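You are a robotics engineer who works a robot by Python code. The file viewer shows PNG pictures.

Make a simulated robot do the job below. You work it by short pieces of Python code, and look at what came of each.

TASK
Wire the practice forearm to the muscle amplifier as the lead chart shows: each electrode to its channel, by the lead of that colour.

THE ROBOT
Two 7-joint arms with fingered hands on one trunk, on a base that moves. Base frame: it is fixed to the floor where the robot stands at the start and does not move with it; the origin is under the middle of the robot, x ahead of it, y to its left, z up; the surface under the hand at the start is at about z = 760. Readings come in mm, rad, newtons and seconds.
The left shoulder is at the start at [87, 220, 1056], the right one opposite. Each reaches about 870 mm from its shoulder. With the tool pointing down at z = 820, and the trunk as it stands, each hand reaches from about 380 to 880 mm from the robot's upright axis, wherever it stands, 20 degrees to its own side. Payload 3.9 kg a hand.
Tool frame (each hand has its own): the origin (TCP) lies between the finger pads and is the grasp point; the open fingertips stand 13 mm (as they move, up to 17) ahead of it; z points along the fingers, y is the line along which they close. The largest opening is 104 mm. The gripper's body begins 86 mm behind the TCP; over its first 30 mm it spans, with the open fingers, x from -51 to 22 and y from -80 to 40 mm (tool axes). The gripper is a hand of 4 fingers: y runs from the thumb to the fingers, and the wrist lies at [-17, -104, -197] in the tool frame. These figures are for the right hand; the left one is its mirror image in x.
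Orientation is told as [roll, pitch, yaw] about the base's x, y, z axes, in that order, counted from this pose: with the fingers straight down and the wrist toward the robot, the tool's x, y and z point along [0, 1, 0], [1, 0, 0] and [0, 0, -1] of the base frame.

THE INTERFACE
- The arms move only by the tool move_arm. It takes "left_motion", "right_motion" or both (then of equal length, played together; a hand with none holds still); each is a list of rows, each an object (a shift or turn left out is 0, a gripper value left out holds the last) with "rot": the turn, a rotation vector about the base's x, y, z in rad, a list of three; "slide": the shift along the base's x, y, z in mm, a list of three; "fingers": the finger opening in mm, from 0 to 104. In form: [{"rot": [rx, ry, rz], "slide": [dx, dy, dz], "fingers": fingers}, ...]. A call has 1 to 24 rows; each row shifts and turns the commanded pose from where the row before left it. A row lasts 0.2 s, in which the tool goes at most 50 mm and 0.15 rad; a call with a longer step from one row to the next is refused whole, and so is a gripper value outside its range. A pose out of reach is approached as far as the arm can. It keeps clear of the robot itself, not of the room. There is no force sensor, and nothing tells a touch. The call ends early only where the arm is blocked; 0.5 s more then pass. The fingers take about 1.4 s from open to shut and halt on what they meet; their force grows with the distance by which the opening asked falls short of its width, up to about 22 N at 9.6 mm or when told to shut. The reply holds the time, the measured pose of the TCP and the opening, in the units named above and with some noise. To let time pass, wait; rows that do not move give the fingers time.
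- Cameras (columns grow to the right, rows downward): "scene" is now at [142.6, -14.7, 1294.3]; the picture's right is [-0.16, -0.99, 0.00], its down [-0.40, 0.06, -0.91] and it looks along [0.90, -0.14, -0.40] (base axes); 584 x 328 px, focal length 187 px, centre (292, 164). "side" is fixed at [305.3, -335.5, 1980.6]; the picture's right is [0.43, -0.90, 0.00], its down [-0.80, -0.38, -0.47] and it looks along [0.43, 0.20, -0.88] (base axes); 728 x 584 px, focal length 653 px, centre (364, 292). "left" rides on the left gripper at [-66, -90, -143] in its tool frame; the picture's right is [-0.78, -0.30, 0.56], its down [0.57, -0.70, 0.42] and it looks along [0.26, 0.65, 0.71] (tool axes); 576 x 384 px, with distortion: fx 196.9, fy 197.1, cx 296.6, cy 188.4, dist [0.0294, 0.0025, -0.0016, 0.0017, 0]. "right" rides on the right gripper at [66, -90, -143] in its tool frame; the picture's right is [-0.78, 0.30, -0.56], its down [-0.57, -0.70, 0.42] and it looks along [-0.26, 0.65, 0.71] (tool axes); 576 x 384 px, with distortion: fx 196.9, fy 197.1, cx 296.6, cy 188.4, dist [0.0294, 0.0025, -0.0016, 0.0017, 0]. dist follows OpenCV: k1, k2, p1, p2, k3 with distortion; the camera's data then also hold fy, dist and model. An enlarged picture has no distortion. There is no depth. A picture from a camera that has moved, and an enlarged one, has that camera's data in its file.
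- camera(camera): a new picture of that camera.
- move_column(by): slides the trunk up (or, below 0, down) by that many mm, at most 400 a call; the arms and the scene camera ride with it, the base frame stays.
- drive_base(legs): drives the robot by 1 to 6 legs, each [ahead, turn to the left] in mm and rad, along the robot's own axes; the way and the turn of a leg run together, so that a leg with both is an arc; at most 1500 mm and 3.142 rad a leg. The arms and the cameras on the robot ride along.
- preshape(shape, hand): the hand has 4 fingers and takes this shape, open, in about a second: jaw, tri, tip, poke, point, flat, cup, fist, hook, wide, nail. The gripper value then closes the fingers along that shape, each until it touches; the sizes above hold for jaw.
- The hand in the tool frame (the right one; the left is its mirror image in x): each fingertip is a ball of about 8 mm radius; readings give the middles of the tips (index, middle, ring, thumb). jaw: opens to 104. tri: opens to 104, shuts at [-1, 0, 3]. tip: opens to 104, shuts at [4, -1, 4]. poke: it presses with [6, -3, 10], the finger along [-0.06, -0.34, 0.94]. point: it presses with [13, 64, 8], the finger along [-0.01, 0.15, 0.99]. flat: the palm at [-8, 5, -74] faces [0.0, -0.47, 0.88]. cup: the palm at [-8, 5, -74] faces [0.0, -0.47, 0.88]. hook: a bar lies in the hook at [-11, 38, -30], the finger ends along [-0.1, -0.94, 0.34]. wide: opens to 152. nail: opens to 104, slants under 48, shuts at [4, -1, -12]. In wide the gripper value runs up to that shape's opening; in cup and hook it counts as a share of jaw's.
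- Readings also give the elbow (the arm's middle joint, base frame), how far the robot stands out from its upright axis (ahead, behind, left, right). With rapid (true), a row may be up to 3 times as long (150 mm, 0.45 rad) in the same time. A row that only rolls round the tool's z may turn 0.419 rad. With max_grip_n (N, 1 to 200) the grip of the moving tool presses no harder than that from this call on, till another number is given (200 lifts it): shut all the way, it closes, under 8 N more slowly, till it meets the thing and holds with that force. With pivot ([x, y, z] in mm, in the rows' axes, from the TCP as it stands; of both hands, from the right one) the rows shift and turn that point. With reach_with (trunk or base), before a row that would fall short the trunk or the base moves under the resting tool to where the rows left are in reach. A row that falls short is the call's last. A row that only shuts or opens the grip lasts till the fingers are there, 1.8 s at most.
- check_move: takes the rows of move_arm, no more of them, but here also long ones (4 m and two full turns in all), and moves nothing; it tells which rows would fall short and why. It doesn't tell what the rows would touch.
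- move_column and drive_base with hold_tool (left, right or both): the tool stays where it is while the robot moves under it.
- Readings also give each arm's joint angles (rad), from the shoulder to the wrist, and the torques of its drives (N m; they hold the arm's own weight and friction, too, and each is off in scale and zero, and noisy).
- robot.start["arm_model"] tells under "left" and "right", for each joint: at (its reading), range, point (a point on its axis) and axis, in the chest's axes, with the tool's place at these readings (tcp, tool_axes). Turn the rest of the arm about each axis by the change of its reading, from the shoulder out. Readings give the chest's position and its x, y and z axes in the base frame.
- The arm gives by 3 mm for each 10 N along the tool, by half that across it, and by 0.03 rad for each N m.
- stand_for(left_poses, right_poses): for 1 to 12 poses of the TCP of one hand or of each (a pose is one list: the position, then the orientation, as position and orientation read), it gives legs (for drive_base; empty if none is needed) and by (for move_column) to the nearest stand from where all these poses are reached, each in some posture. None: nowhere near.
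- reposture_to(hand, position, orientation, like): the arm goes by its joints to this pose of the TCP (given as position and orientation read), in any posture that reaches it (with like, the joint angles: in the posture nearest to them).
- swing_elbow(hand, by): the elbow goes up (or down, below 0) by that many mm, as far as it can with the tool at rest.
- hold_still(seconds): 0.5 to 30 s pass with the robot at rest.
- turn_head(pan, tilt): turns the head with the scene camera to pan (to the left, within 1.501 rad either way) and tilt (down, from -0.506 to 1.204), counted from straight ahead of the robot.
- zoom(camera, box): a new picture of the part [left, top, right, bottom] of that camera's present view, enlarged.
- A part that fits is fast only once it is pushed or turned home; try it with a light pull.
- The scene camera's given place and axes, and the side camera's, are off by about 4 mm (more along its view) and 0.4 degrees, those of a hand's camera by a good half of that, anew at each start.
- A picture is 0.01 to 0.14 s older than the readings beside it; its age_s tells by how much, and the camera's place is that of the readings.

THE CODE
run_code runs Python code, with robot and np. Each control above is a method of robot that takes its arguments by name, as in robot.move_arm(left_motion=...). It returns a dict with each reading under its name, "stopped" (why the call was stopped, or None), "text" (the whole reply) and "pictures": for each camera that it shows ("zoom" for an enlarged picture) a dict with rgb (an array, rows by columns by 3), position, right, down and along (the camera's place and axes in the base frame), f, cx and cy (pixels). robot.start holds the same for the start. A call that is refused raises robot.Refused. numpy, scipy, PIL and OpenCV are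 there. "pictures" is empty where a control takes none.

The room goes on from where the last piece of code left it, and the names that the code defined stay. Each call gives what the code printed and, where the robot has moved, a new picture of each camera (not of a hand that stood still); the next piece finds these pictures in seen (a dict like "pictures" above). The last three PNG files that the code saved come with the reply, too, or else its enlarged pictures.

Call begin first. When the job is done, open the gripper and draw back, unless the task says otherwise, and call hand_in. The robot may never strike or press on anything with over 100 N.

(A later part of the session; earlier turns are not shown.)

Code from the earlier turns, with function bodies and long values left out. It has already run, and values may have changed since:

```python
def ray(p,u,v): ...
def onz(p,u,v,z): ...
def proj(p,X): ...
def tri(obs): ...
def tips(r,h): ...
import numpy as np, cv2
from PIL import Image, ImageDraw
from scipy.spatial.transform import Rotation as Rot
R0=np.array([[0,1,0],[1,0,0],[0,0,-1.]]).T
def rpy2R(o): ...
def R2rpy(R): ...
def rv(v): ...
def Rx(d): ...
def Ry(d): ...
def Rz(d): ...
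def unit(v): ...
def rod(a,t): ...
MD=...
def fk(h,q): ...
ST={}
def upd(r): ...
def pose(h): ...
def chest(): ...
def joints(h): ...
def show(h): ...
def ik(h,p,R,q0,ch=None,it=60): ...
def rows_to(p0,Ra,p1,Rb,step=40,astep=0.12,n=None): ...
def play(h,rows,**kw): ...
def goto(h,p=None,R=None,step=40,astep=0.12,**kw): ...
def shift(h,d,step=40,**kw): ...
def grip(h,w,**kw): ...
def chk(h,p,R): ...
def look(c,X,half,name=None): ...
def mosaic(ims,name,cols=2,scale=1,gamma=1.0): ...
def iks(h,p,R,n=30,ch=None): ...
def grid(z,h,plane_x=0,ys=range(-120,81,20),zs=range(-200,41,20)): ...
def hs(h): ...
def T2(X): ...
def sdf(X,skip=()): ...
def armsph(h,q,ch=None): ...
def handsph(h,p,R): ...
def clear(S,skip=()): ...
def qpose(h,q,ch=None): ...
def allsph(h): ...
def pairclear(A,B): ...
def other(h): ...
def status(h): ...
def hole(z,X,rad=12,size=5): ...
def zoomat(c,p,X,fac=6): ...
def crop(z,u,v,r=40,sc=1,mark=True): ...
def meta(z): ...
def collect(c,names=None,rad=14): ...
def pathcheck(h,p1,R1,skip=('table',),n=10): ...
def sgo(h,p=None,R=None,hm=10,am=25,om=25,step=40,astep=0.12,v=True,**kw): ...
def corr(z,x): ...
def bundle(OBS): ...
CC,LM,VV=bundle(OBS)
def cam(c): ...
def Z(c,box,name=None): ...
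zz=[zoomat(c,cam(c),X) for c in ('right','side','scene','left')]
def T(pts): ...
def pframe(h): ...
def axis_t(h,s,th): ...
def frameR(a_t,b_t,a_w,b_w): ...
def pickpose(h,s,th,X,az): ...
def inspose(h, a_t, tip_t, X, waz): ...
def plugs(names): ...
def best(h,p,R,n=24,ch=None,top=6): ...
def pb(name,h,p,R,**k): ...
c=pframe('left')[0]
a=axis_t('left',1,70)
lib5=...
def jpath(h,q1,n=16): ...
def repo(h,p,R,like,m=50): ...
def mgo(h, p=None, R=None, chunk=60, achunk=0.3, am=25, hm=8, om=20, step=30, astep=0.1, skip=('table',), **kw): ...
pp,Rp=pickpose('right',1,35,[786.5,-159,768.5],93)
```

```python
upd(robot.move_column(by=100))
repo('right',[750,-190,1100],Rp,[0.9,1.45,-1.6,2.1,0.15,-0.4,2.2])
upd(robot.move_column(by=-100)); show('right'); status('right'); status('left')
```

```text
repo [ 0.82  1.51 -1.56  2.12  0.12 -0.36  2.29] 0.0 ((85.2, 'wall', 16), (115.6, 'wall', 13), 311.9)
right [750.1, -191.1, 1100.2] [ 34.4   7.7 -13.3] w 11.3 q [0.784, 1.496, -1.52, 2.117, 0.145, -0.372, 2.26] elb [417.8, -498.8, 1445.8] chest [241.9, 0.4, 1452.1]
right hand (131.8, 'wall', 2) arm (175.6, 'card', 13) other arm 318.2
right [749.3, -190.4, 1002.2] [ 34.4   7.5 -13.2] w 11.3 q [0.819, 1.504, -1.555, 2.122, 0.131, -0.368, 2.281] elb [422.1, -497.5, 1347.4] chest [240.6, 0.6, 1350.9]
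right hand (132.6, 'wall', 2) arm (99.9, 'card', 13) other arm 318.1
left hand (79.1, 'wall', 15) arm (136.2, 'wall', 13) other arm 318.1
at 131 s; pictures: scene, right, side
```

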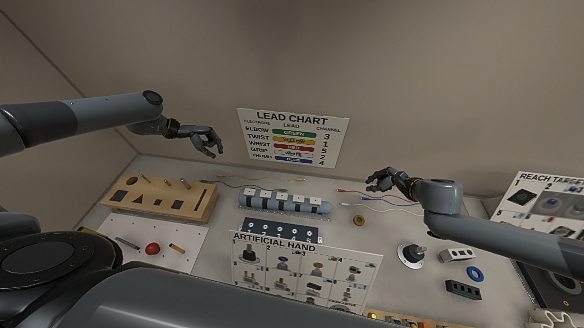

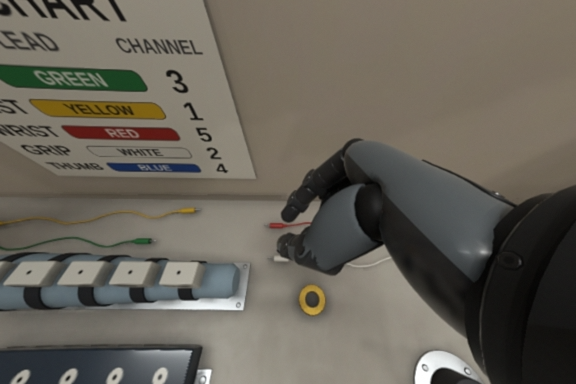

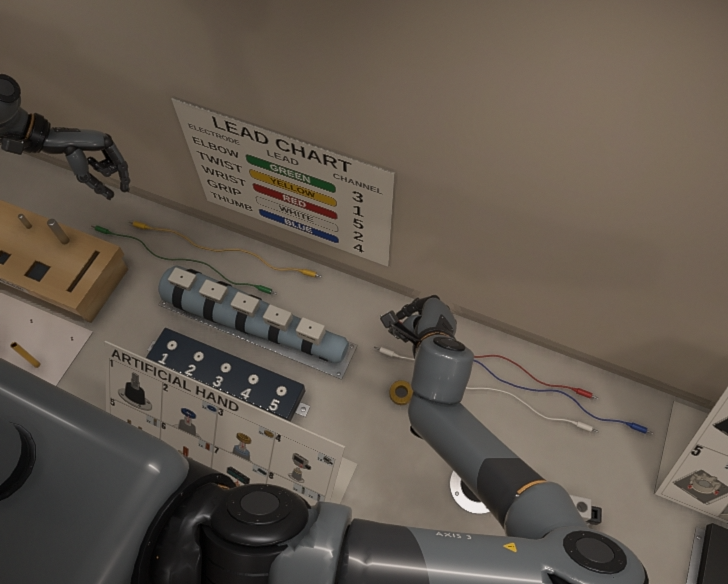

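```python
grip('right',28)
pp,Rp=pickpose('right',1,35,[787,-159,768.5],92.8)
mgo('right',pp+[0,0,25],Rp)
mgo('left',[770,170,990],Rz(-25)@Rx(-30)@R0)
upd(robot.turn_head(pan=0,tilt=1.0))
def views(X,cams=('right','left','scene','side'),name='a.png',fac=6,gamma=0.7,marks=()):
    global zz
    zz=[];ims=[]
    for c in cams:
        z=zoomat(c,cam(c),np.array(X,float),fac);zz.append(z)
        if z is None: ims.append(Image.new('RGB',(576,384)));continue
        im=Image.fromarray(z['rgb']);d=ImageDraw.Draw(im)
        for m in marks:
            u,v=proj(z,m);d.line([u-4,v,u+4,v],fill=(255,0,255));d.line([u,v-4,u,v+4],fill=(255,0,255))
        ims.append(im)
    mosaic(ims,name,gamma=gamma)
def tipsw(h):
    p,R=pose(h);return np.array(ST[h+'_fingertips'])@R.T+p
upd(robot.hold_still(seconds=0.5))
print(tipsw('right'))
views([787,-159,780],marks=[[787,-159,765.5],*tipsw('right')[[0,3]]])
```

```text
right [783.8, -164.6, 793.2] [ 34.4   7.6 -13.1] w 27.8 q [0.435, 0.843, -1.285, 1.314, -0.195, -0.173, 2.265] elb [437.2, -410.2, 1166.2] chest [240.5, 0.2, 1349.8]
right hand (34.4, 'ring', 12) arm (70.0, 'card', 12) other arm 319.6
left [768.8, 167.4, 989.8] [-30.2   0.2 -25.1] w 11.9 q [1.157, 1.34, -1.655, 1.925, 1.946, -0.232, 0.133] elb [487.1, 465.7, 1363.3] chest [241.0, 0.1, 1352.1]
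left hand (68.0, 'wall', 15) arm (148.0, 'wall', 14) other arm 306.5
[[ 808.2  -158.9   791.57]
 [ 777.77 -198.41  825.2 ]
 [ 769.54 -217.34  820.97]
 [ 764.61 -158.07  793.41]]
at 140 s; pictures: scene, right, left, side, a.png
```

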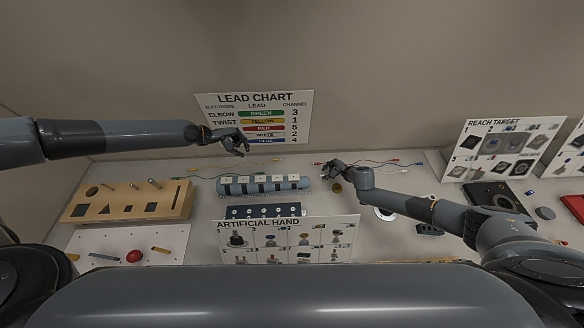

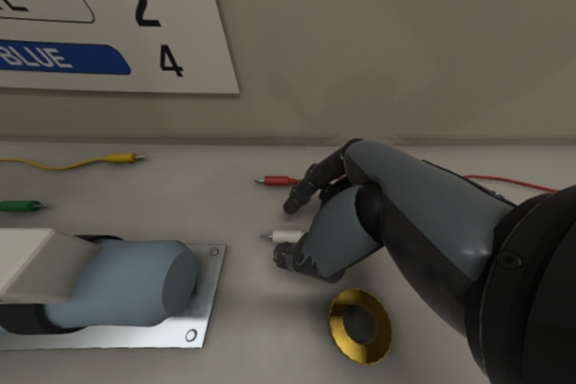

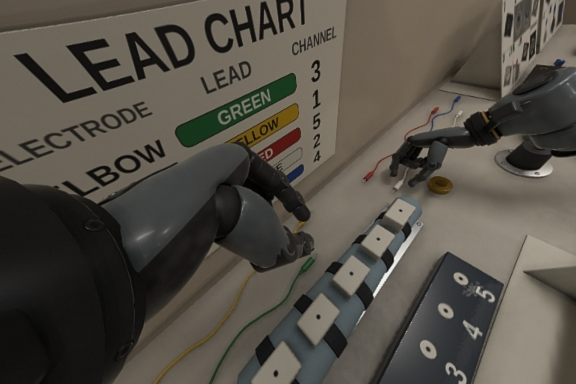

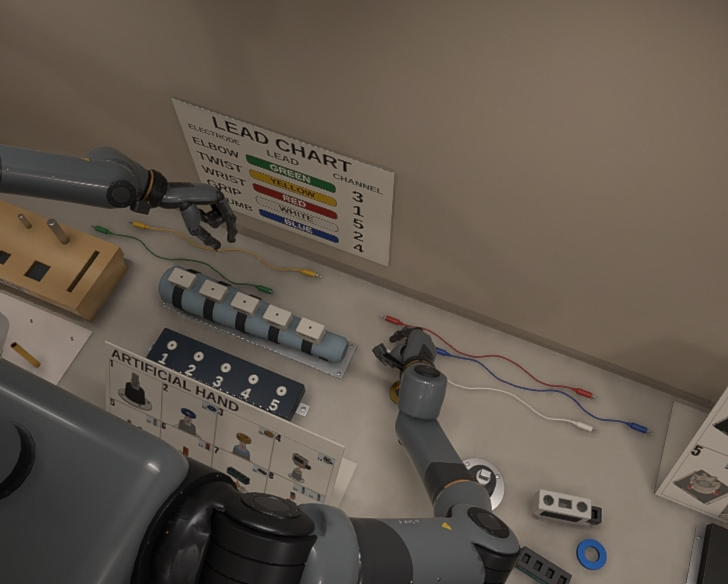

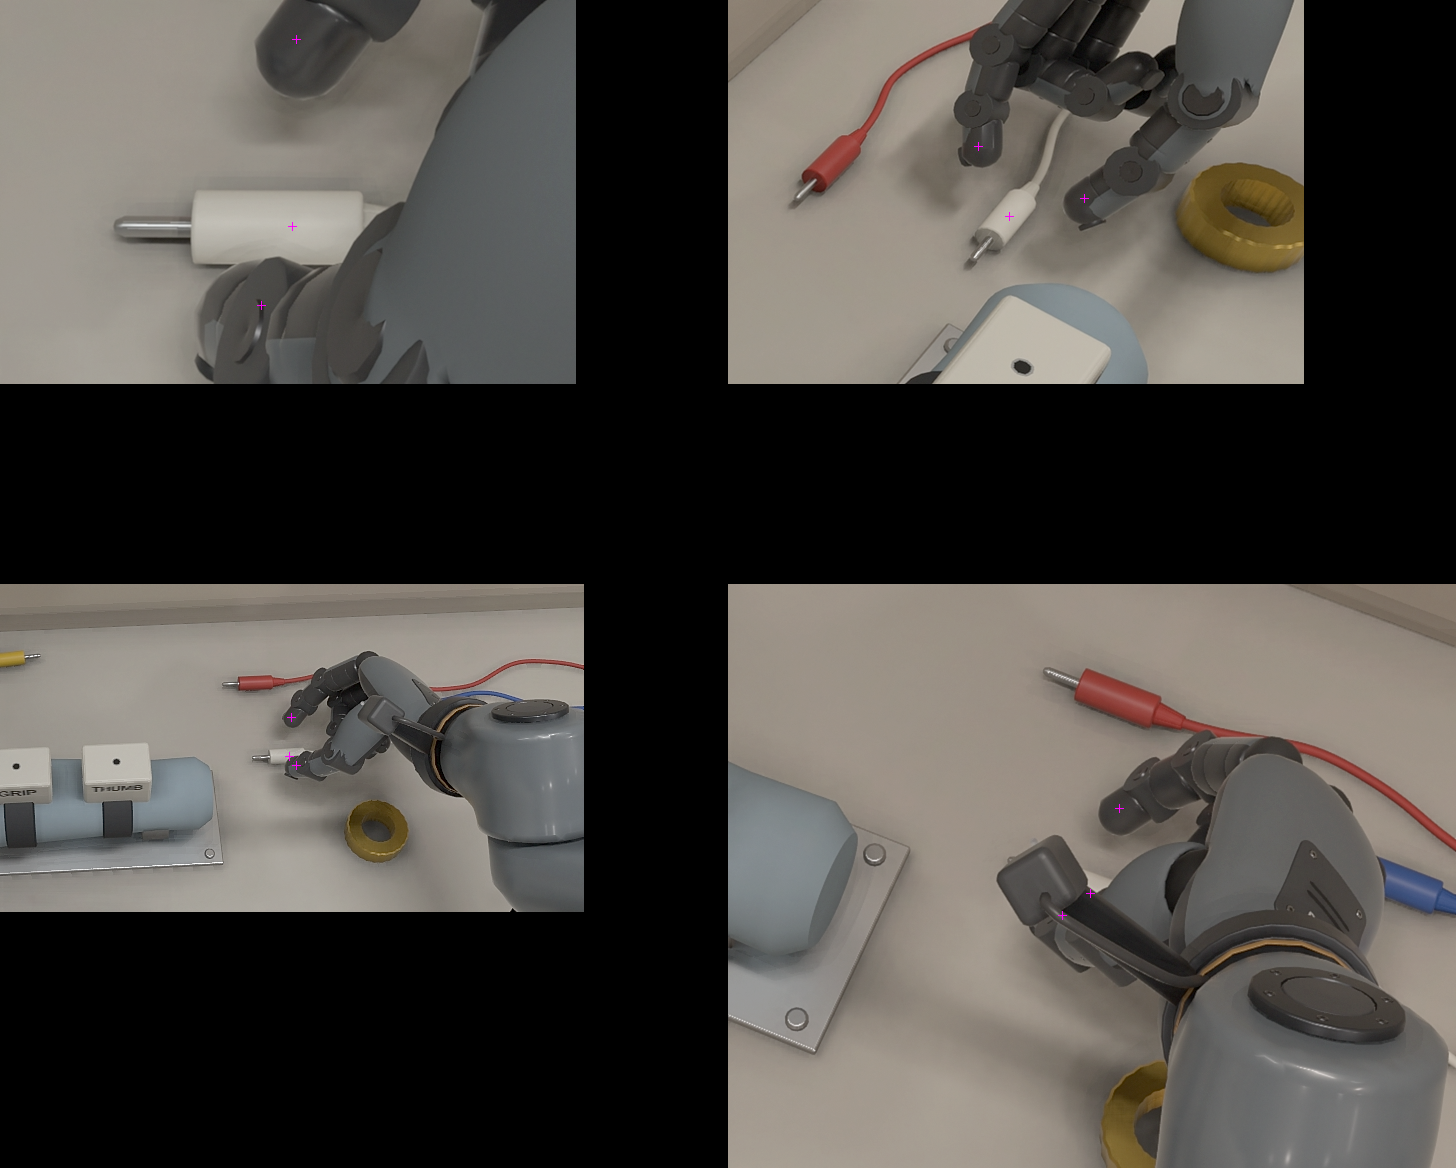

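```python
def avgpose(h,n=4):
    P=[];Q=[]
    for k in range(n):
        upd(robot.move_arm(**{h+'_motion':[{}]}));p,R=pose(h);P.append(p);Q.append(R)
    return np.mean(P,0),Rot.from_matrix(np.array(Q)).mean().as_matrix()
def fine(h,p,R=None,step=8,n=3,**kw):
    p0,Ra=avgpose(h,n);return play(h,rows_to(p0,Ra,p,Ra if R is None else R,step,0.05),**kw)
grip('right',22)
fine('right',pp+[0,0,0.3],Rp)
show('right');status('right');print(tipsw('right'),ST['right_joint torques'])
views([787,-159,770],marks=[[787,-159,765.5],*tipsw('right')[[0,3]]],cams=('right','left'))
```

```text
right [786.3, -163.7, 770.3] [ 34.5   7.1 -13. ] w 23.4 q [0.387, 0.75, -1.216, 1.178, -0.281, -0.108, 2.267] elb [431.7, -390.8, 1146.0] chest [240.1, 0.6, 1352.2]
right hand (22.8, 'ring', 12) arm (61.1, 'knob', 13) other arm 308.9
[[ 804.4  -158.83  770.43]
 [ 779.29 -198.2   803.65]
 [ 770.13 -216.98  798.33]
 [ 766.91 -157.69  771.17]] [12.43, 4.98, 5.4, 2.26, -0.35, -0.17, -0.05]
at 143 s; pictures: scene, right, side, a.png
```

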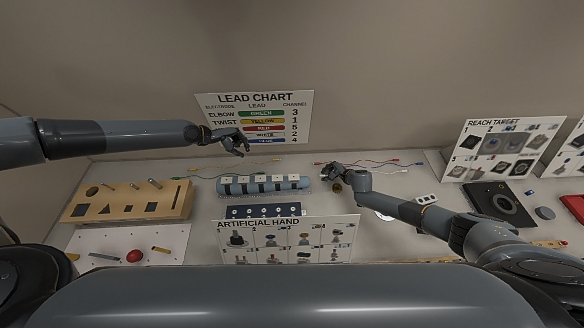

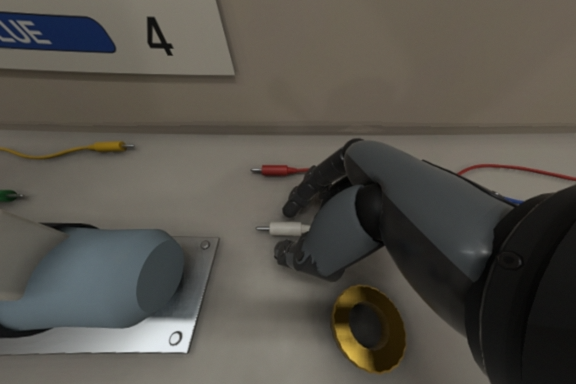

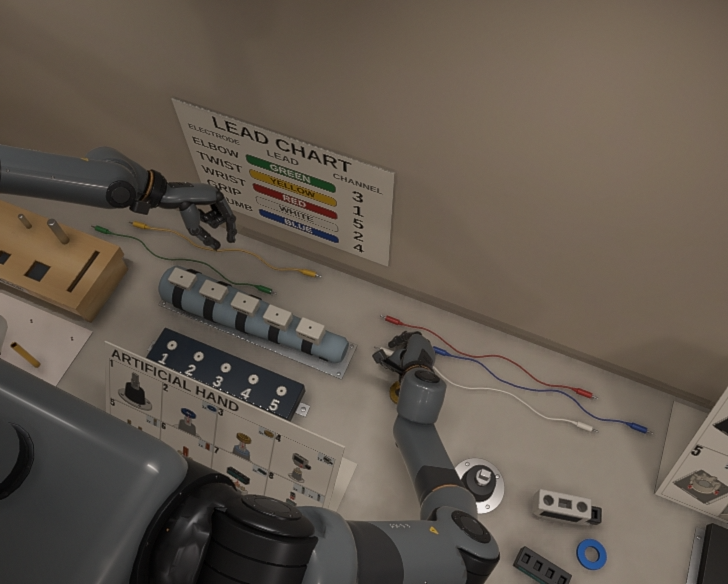

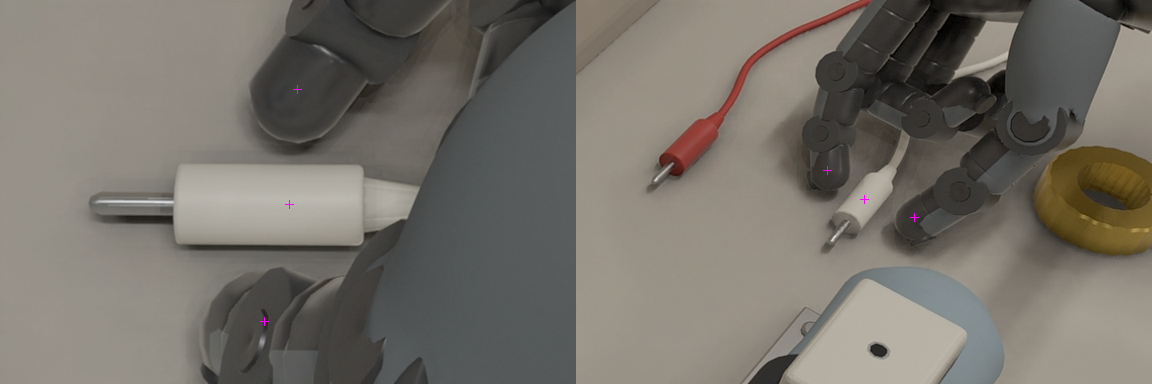

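```python
print(avgpose('right',4)[0])
for k in range(3):
    shift('right',[0,0,-1.0]);p,R=avgpose('right',4);print(p,np.degrees(R2rpy(R)),ST['right_joint torques'],np.array(ST['right_fingertips'])[[0,3]].tolist())
views([787,-159,770],marks=[[787,-159,765.5],*tipsw('right')[[0,3]]],cams=('right','left'))
```

```text
[ 786.2  -164.15  770.12]
[ 786.45 -165.18  771.42] [ 34.61   7.03 -13.08] [12.26, 4.02, 4.01, 2.25, -0.4, 0.09, -0.06] [[7.6, 18.6, 3.8], [0.6, -19.2, 2.6]]
[ 785.55 -162.6   771.12] [ 34.69   6.99 -13.11] [11.02, 4.36, 3.54, 1.66, -0.34, -0.32, -0.11] [[8.6, 17.7, 4.3], [-0.8, -19.9, 3.0]]
[ 786.42 -163.52  770.8 ] [ 34.76   6.95 -13.16] [10.57, 3.71, 2.96, 1.57, -0.5, -0.31, -0.17] [[8.1, 18.2, 3.5], [-0.2, -20.2, 2.8]]
at 154 s; pictures: scene, side, a.png
```

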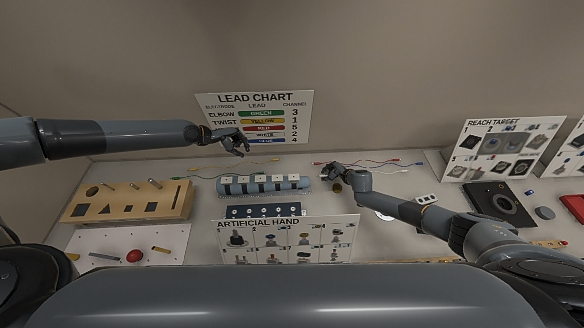

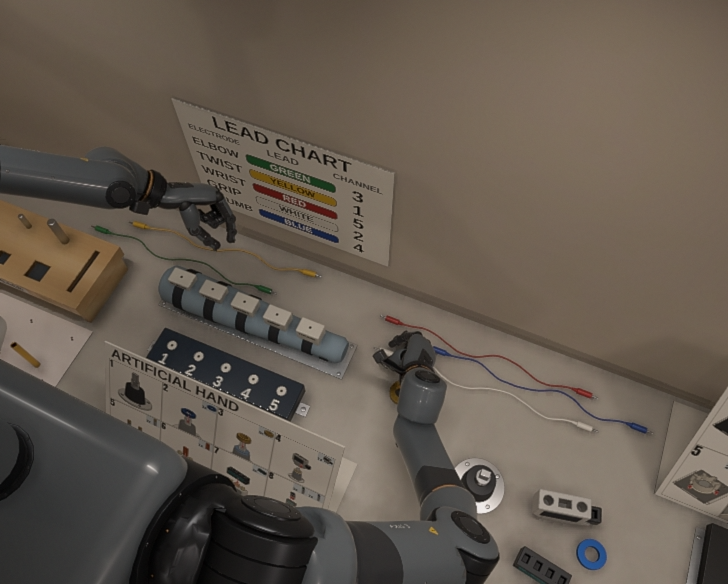

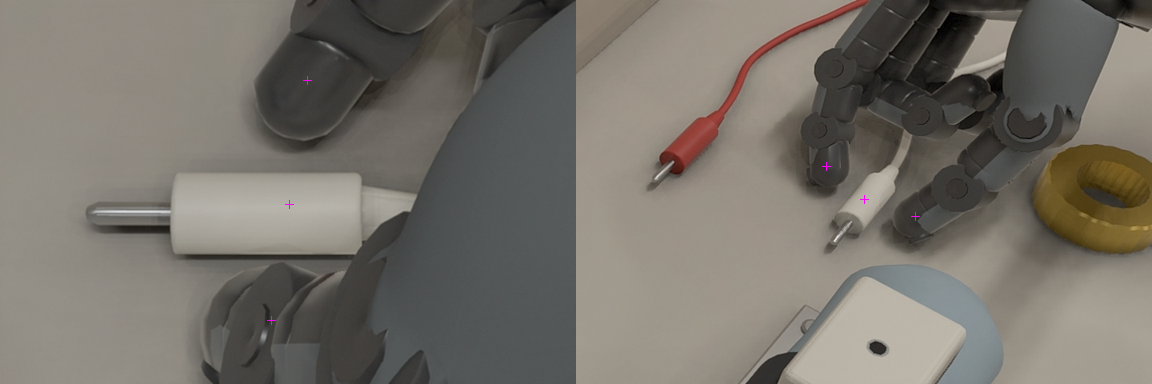

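```python
shift('right',[0,0,3.0])
grip('right',0,max_grip_n=6); upd(robot.hold_still(seconds=1.0))
show('right');print(ST['right_fingertips'],tipsw('right'))
views([787,-159,770],marks=[[787,-159,765.5],*tipsw('right')[[0,3]]],cams=('right','left'))
```

```text
right [785.2, -162.7, 770.6] [ 34.7   7.3 -13. ] w 4.4 q [0.389, 0.754, -1.222, 1.187, -0.274, -0.112, 2.267] elb [434.0, -393.8, 1150.2] chest [240.1, -0.2, 1352.6]
[[7.0, 7.2, 3.8], [-11.5, -2.8, -53.6], [-29.8, -6.0, -61.6], [1.3, -14.6, 3.8]] [[ 794.05 -156.62  770.53]
 [ 778.17 -202.07  808.2 ]
 [ 770.19 -220.35  804.81]
 [ 771.52 -156.22  770.1 ]]
at 156 s; pictures: scene, right, side, a.png
```

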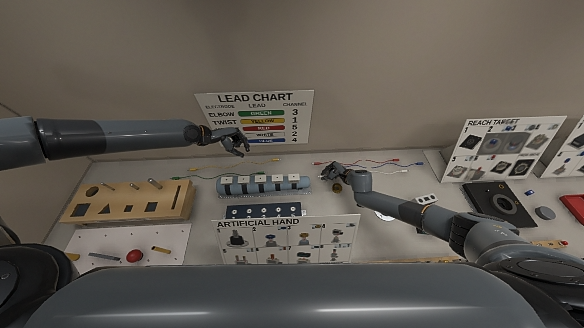

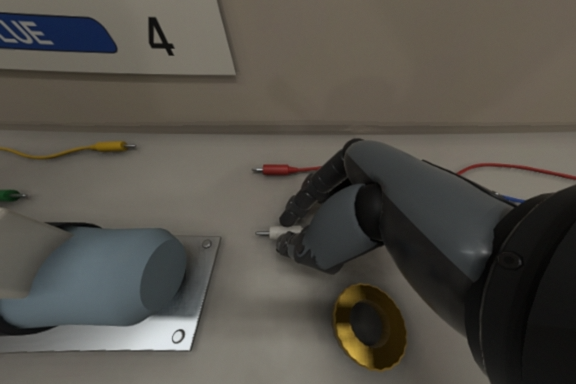

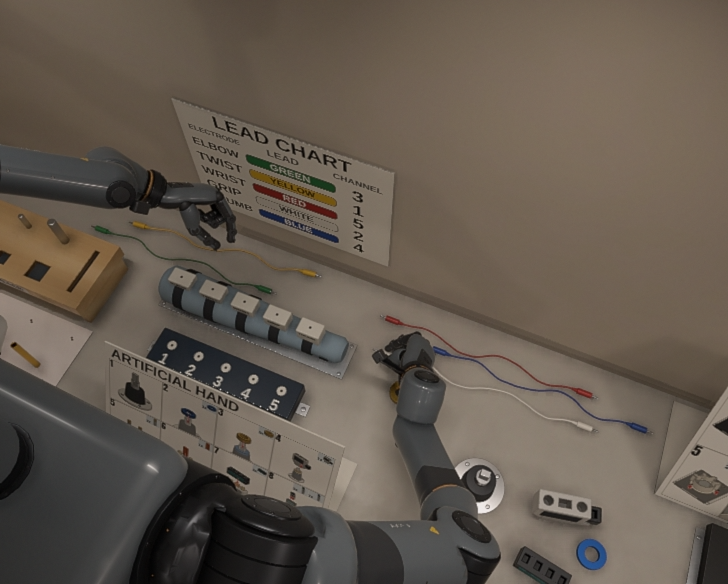

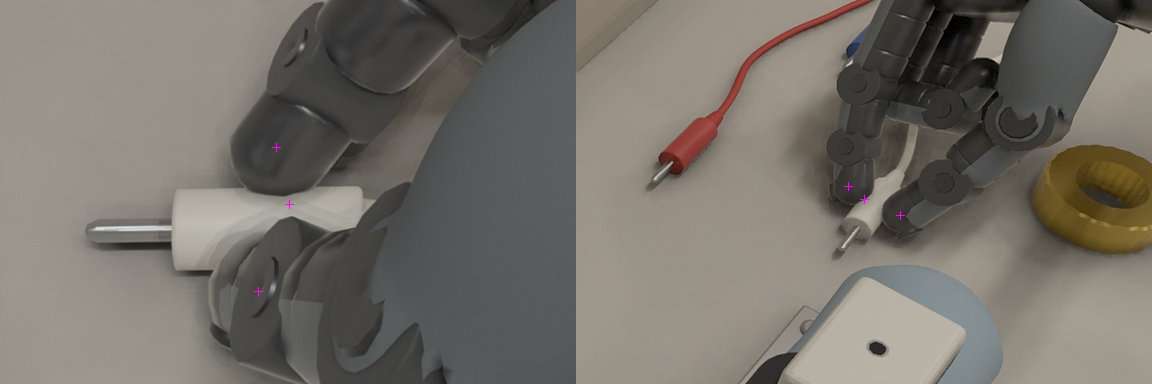

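```python
shift('right',[0,0,16],step=4); upd(robot.hold_still(seconds=0.5))
show('right');print(ST['right_fingertips'],tipsw('right'))
views([787,-159,780],cams=('right','left'))
```

```text
right [785.4, -163.8, 785.5] [ 34.6   7.2 -13.1] w 0.3 q [0.41, 0.806, -1.253, 1.262, -0.248, -0.15, 2.279] elb [436.1, -403.4, 1159.3] chest [240.6, 0.6, 1352.2]
[[6.9, 2.5, 3.8], [-10.5, -4.3, -48.6], [-30.0, -7.0, -56.9], [-0.8, -6.8, 2.4]] [[ 789.69 -156.75  785.97]
 [ 777.15 -199.09  819.81]
 [ 769.31 -218.59  815.93]
 [ 778.69 -161.51  783.94]]
at 158 s; pictures: scene, right, side, a.png
```

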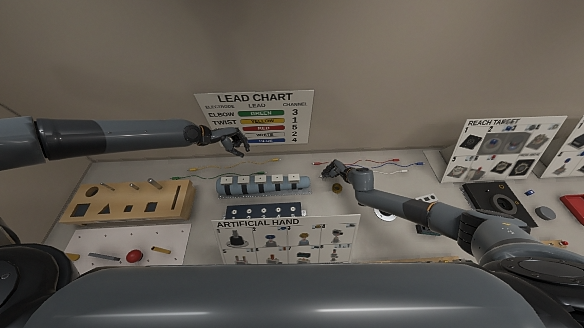

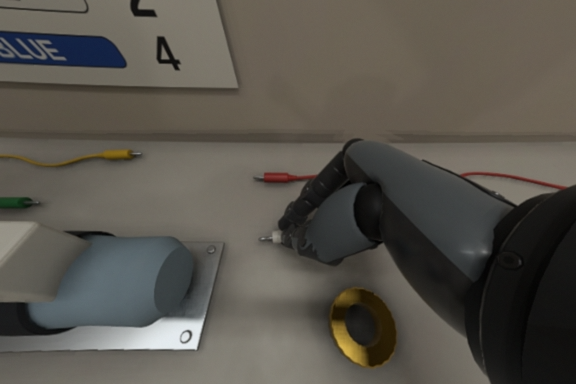

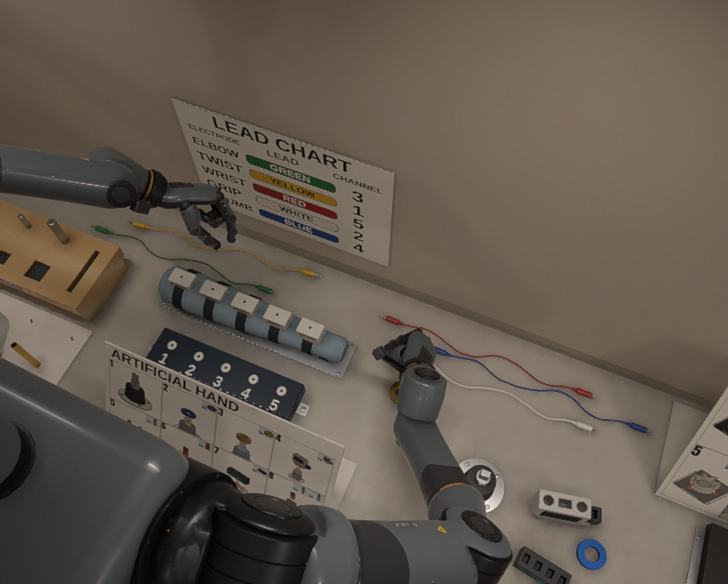

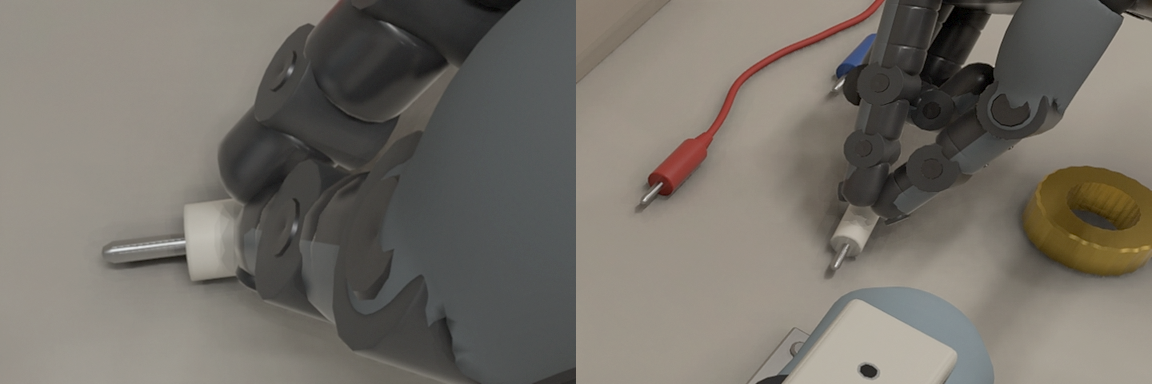

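```python
grip('right',28); shift('right',[0,0,45],step=15)
def nailpose(h,X,az,zt):
    # X: xy of the pinch, az: direction of the plug axis, zt: height of the tip centres
    m=1 if h=='right' else -1
    c=np.array([4.6*m,-0.7,-12.6]);e2=unit([8*m,30,0]);e1=np.cross(e2,[0,0,1])
    R=frameR(np.array([0,0,1.]),e1,np.array([0,0,-1.]),np.array([np.cos(np.radians(az)),np.sin(np.radians(az)),0]))
    return np.array([X[0],X[1],zt])-R@c,R
pn,Rn=nailpose('right',[783,-159],97,830)
mgo('right',pn,Rn)
upd(robot.preshape(shape='nail',hand='right')); grip('right',24); upd(robot.hold_still(seconds=0.5))
print(ST['right_fingertips'])
views([783,-155,766],cams=('right','left','scene'))
```

```text
elbow up 1229.9 -> 1266.5 (39.4, 'card', 11)
right [783.4, -164.6, 817.2] [ 0.1 -0.1 -8. ] w 27.7 q [1.134, 0.806, -2.108, 1.6, 0.155, -0.799, 2.25] elb [562.5, -368.4, 1273.8] chest [242.2, 1.0, 1347.4]
right hand (47.2, 'ring', 16) arm (53.5, 'card', 12) other arm 221.5
[[8.8, 19.2, -12.2], [-11.5, -4.6, -46.5], [-29.7, -7.2, -54.1], [1.6, -21.0, -12.9]]
at 168 s; pictures: scene, right, side, a.png
```

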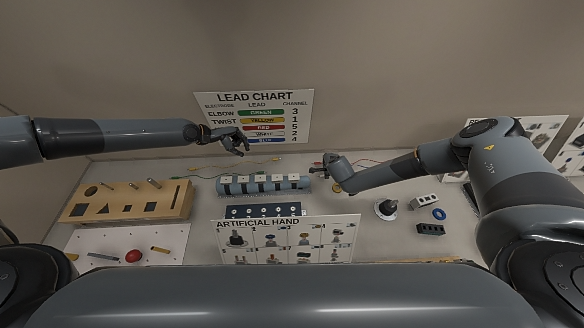

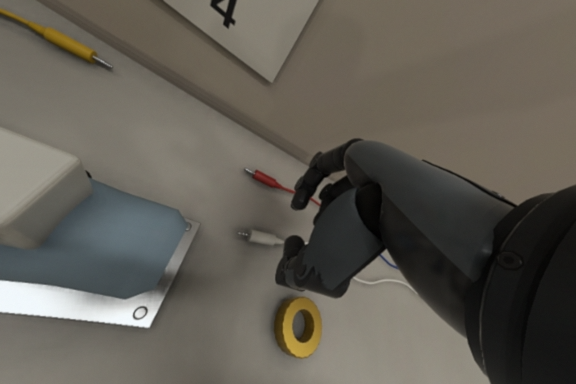

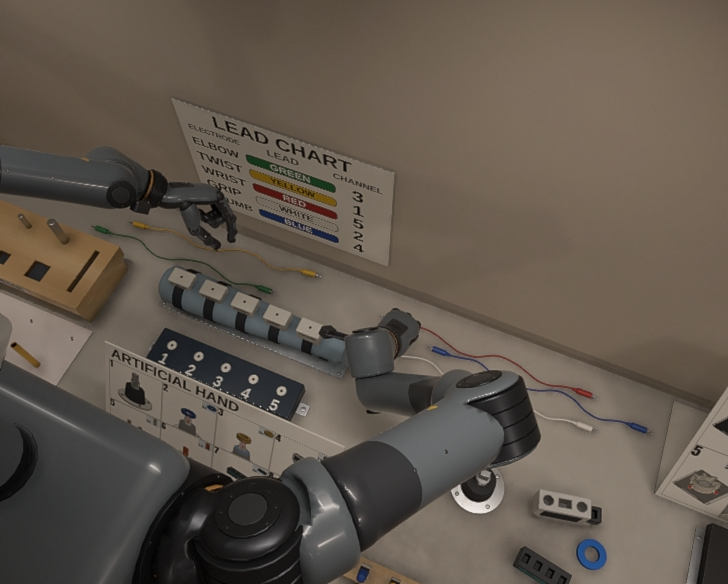

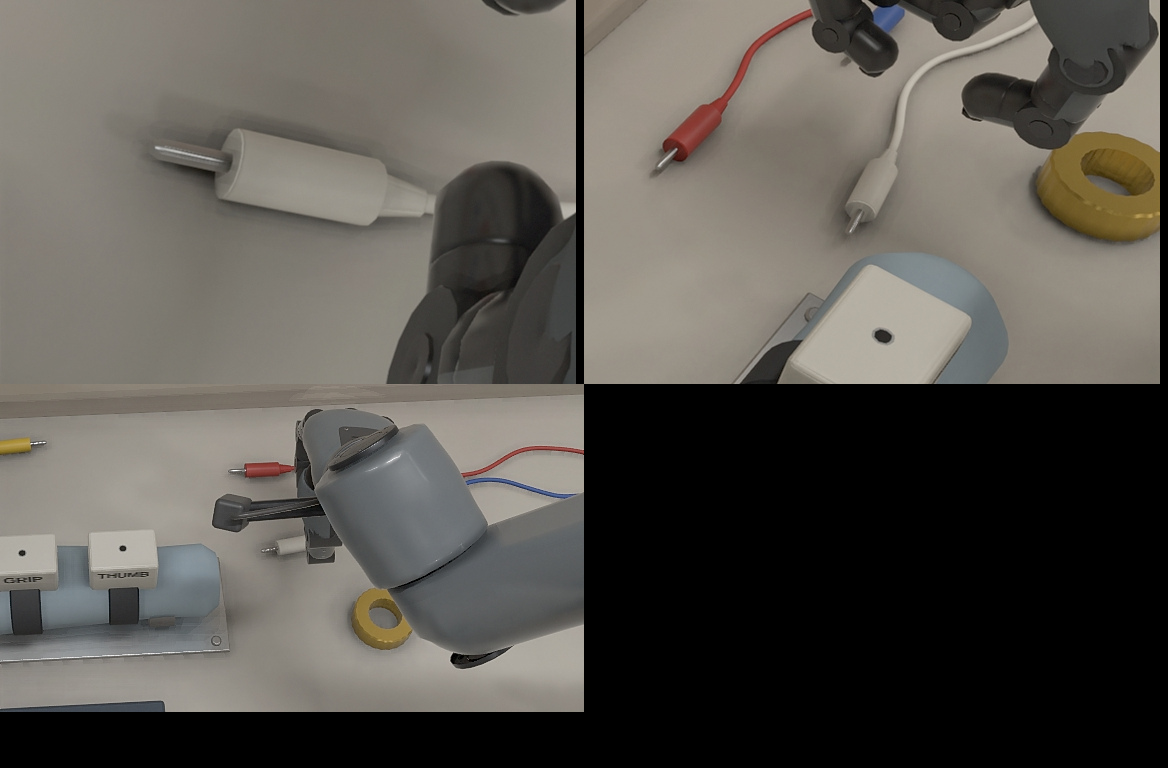

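```python
t,e=tri([(zz[0],153,150),(zz[1],846-584,235),(zz[2],260,552-384)]);print(t,e)
t=onz(zz[0],153,150,766);b=onz(zz[0],426,203,766);print(t,b,np.linalg.norm(t-b))
a=unit(t-b);az=np.degrees(np.arctan2(a[1],a[0]));X=t-28*a;print(az,X)
pn,Rn=nailpose('right',X,az,780)
mgo('right',pn,Rn,hm=0)
def touchdown(h,n=14,d=1.5):
    z0=avgpose(h,2)[0][2];out=[]
    for k in range(1,n+1):
        shift(h,[0,0,-d]);z=avgpose(h,1)[0][2];out.append((round(z,1),round(z-(z0-k*d),1),ST[h+'_joint torques'][0]))
        if z-(z0-k*d)>2.6: break
    print(out);return z-(z0-k*d)
lag=touchdown('right')
print(tipsw('right'));status('right')
views(np.r_[X[:2],770],cams=('right','left'))
```

```text
[ 781.24 -130.49  762.84] [0.93, 0.72, 0.43]
[ 780.77 -130.48  766.  ] [ 791.53 -181.66  766.  ] 52.2990325346011
101.87538438397608 [ 786.53 -157.88  766.  ]
right [787.1, -162.5, 766.0] [-0.1  0.2 -3.2] w 24.7 q [1.031, 0.7, -2.108, 1.374, 0.051, -0.667, 2.267] elb [556.2, -351.1, 1235.0] chest [241.6, 0.7, 1348.0]
right hand (26.0, 'ring', 17) arm (59.1, 'card', 11) other arm 235.6
[(np.float64(764.3), np.float64(-0.5), 20.66), (np.float64(763.6), np.float64(0.3), 20.07), (np.float64(763.6), np.float64(1.8), 19.95), (np.float64(761.6), np.float64(1.3), 19.58), (np.float64(759.3), np.float64(0.5), 20.0), (np.float64(757.8), np.float64(0.5), 19.56), (np.float64(756.1), np.float64(0.3), 19.68), (np.float64(756.0), np.float64(1.7), 18.6), (np.float64(755.8), np.float64(3.0), 16.56)]
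[[ 805.51 -155.1   767.29]
 [ 782.35 -174.67  802.31]
 [ 778.72 -192.69  809.93]
 [ 766.92 -162.51  768.6 ]]
right hand (25.0, 'ring', 17) arm (59.1, 'card', 11) other arm 238.6
at 177 s; pictures: scene, right, side, a.png
```

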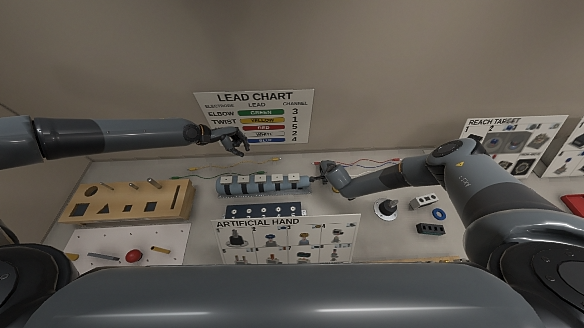

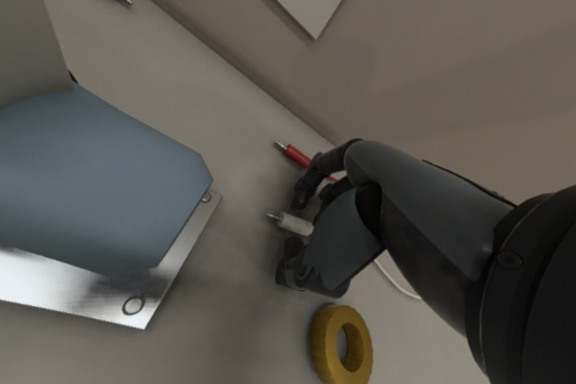

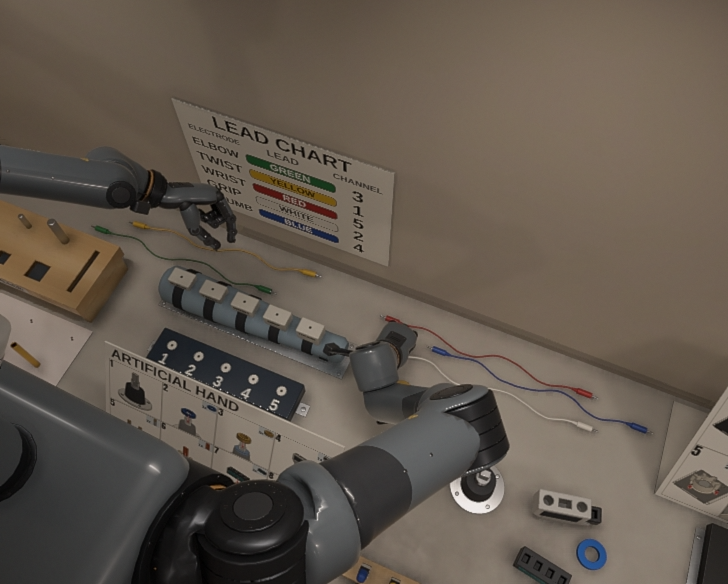

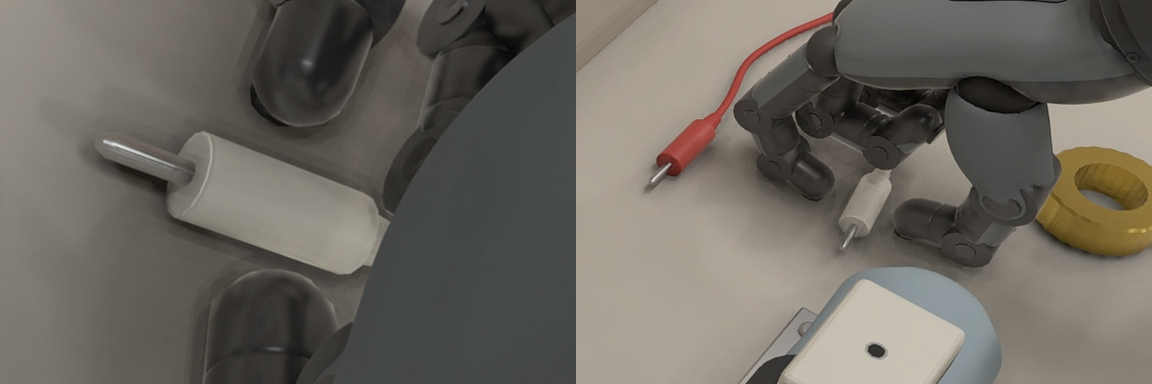

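```python
shift('right',[0,0,2.0])
grip('right',0,max_grip_n=5); upd(robot.hold_still(seconds=0.5))
show('right');print(ST['right_fingertips'])
views(np.r_[X[:2],770],cams=('right','left'),name='a.png')
shift('right',[0,0,24],step=8); upd(robot.hold_still(seconds=1))
show('right');print(ST['right_fingertips'])
views(np.r_[X[:2],790],cams=('right','left'),name='b.png')
```

```text
right [787.4, -163.5, 755.1] [-0.1  0.2 -3.3] w 8.0 q [1.002, 0.675, -2.096, 1.321, 0.035, -0.651, 2.271] elb [555.2, -347.7, 1226.0] chest [241.9, 0.3, 1348.4]
[[7.7, 7.8, -12.0], [-10.7, -2.9, -48.0], [-30.0, -8.0, -57.3], [1.2, -14.9, -14.0]]
right [786.4, -161.7, 779.2] [-0.1  0.2 -3.3] w 5.8 q [1.054, 0.728, -2.105, 1.424, 0.065, -0.684, 2.25] elb [557.7, -357.7, 1245.1] chest [241.5, 0.1, 1347.9]
[[7.7, 7.8, -12.0], [-11.5, -2.2, -55.0], [-29.8, -5.1, -63.1], [0.2, -14.7, -14.2]]
at 181 s; pictures: scene, right, side, a.png, b.png
```

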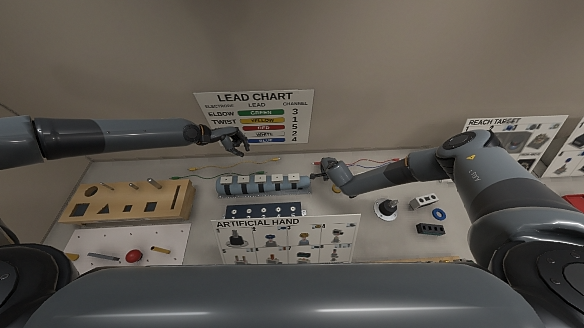

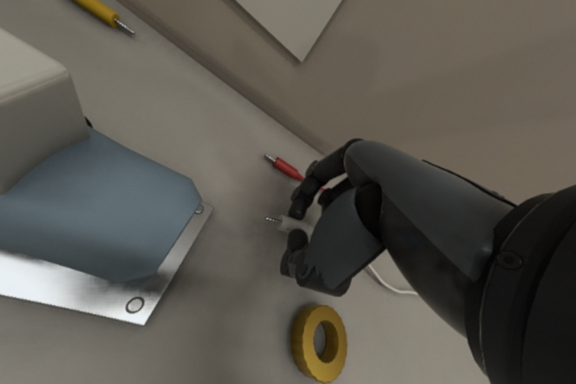

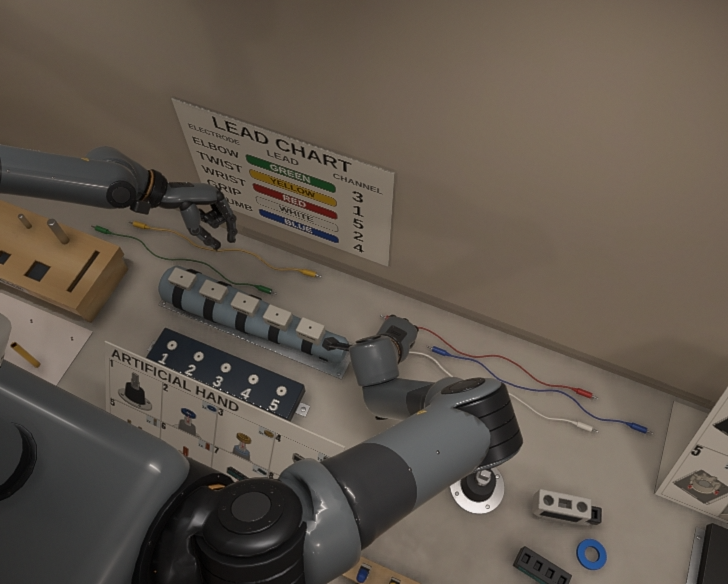

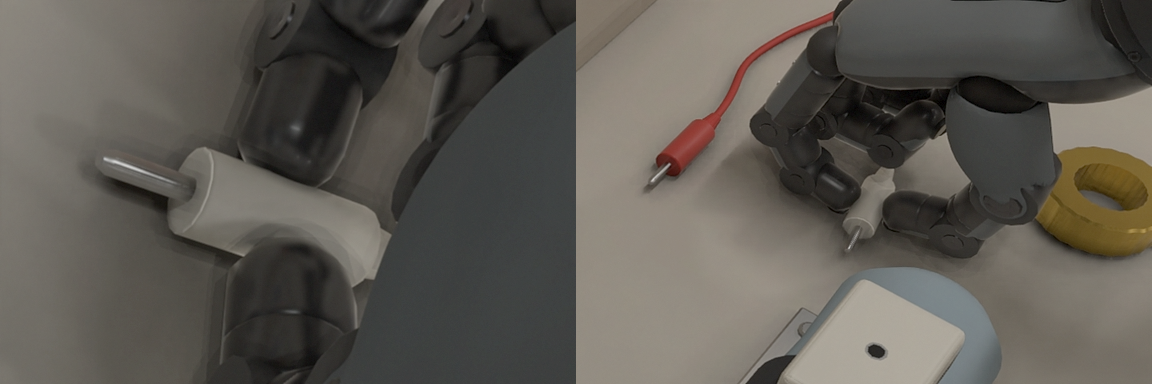

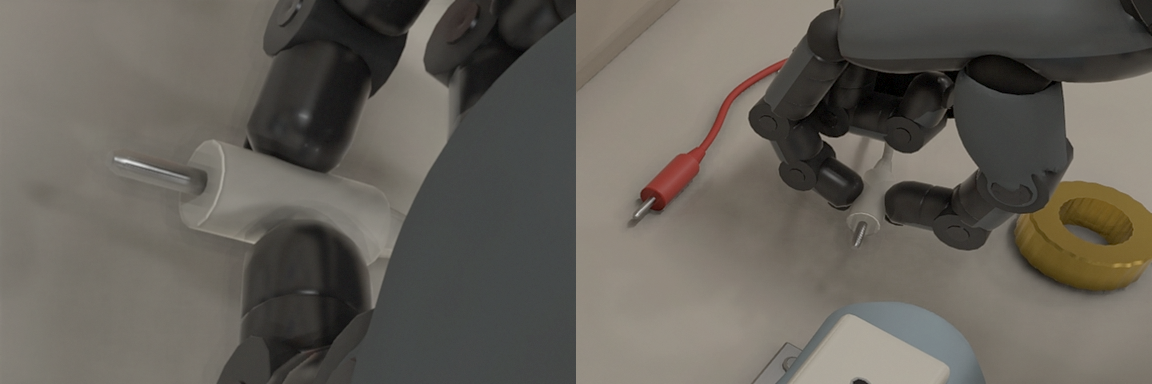

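```python
mgo('right',[780,-230,960],chunk=70,step=20)
upd(robot.hold_still(seconds=1)); print(ST['right_fingertips'])
p,R=pose('right')
views(p+[0,0,12],cams=('right','left'),name='b.png')
```

```text
right [781.8, -232.0, 959.9] [-0.1  0.2 -3.3] w 5.8 q [1.401, 1.269, -2.149, 2.026, 0.258, -0.717, 1.965] elb [508.6, -445.5, 1387.7] chest [241.5, 0.8, 1349.6]
right hand (101.2, 'wall', 2) arm (98.3, 'card', 13) other arm 313.4
[[7.4, 6.9, -11.6], [-11.5, -2.2, -55.0], [-29.8, -5.1, -63.1], [0.7, -15.3, -13.3]]
at 186 s; pictures: scene, right, side, b.png
```

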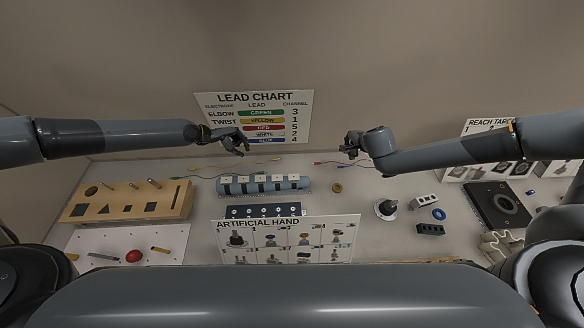

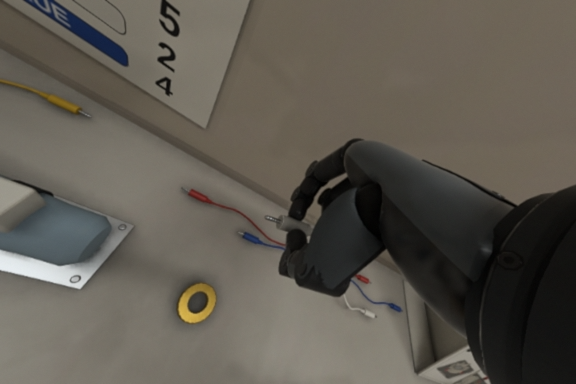

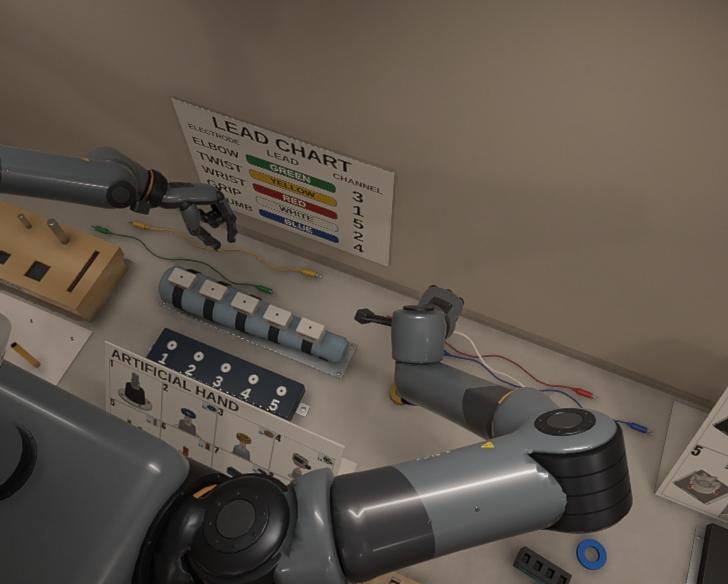

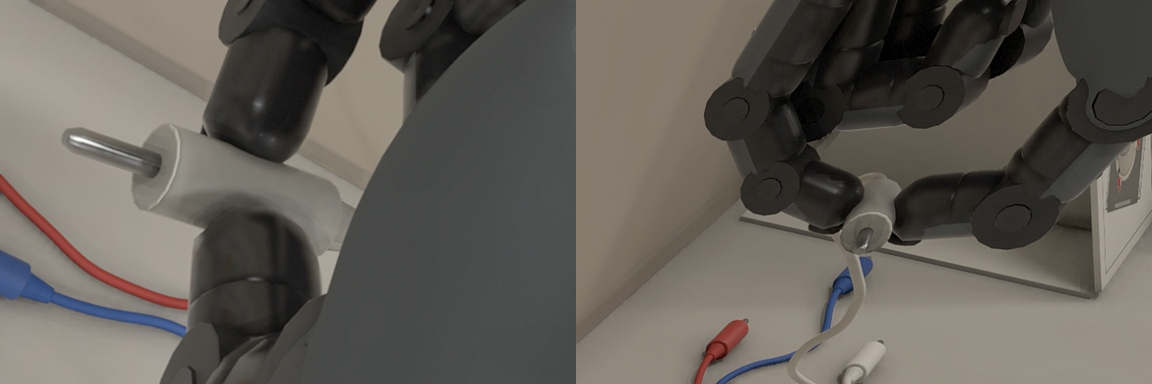

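```python
mgo('right',[770,-380,1150],chunk=70,step=20)
a1=cam('scene');a2=cam('left')
mgo('right',[760,-380,1290],chunk=70,step=15)
upd(robot.hold_still(seconds=2)); print(ST['right_fingertips'])
upd(robot.turn_head(pan=-0.5,tilt=0.7))
views([760,-400,1050],cams=('scene','left'),fac=2.2,name='b.png')
```

```text
right [771.1, -378.9, 1150.7] [-0.1  0.1 -3.2] w 5.7 q [1.763, 1.927, -2.061, 2.244, 1.07, -0.709, 0.965] elb [344.5, -497.0, 1448.6] chest [239.7, 0.5, 1350.4]
right hand (118.7, 'wall', 2) arm (241.7, 'wall', 14) other arm 311.4
right [758.3, -379.5, 1291.6] [ 0.   0.3 -3.2] w 6.0 q [1.941, 2.025, -1.773, 2.236, 1.489, -1.061, 0.703] elb [317.8, -494.4, 1451.1] chest [239.8, 0.7, 1350.4]
right hand (131.5, 'wall', 2) arm (248.3, 'wall', 14) other arm 310.4
[[7.4, 6.9, -11.6], [-11.5, -2.2, -55.0], [-29.8, -5.1, -63.1], [0.5, -15.3, -13.5]]
at 201 s; pictures: scene, right, side, b.png
```

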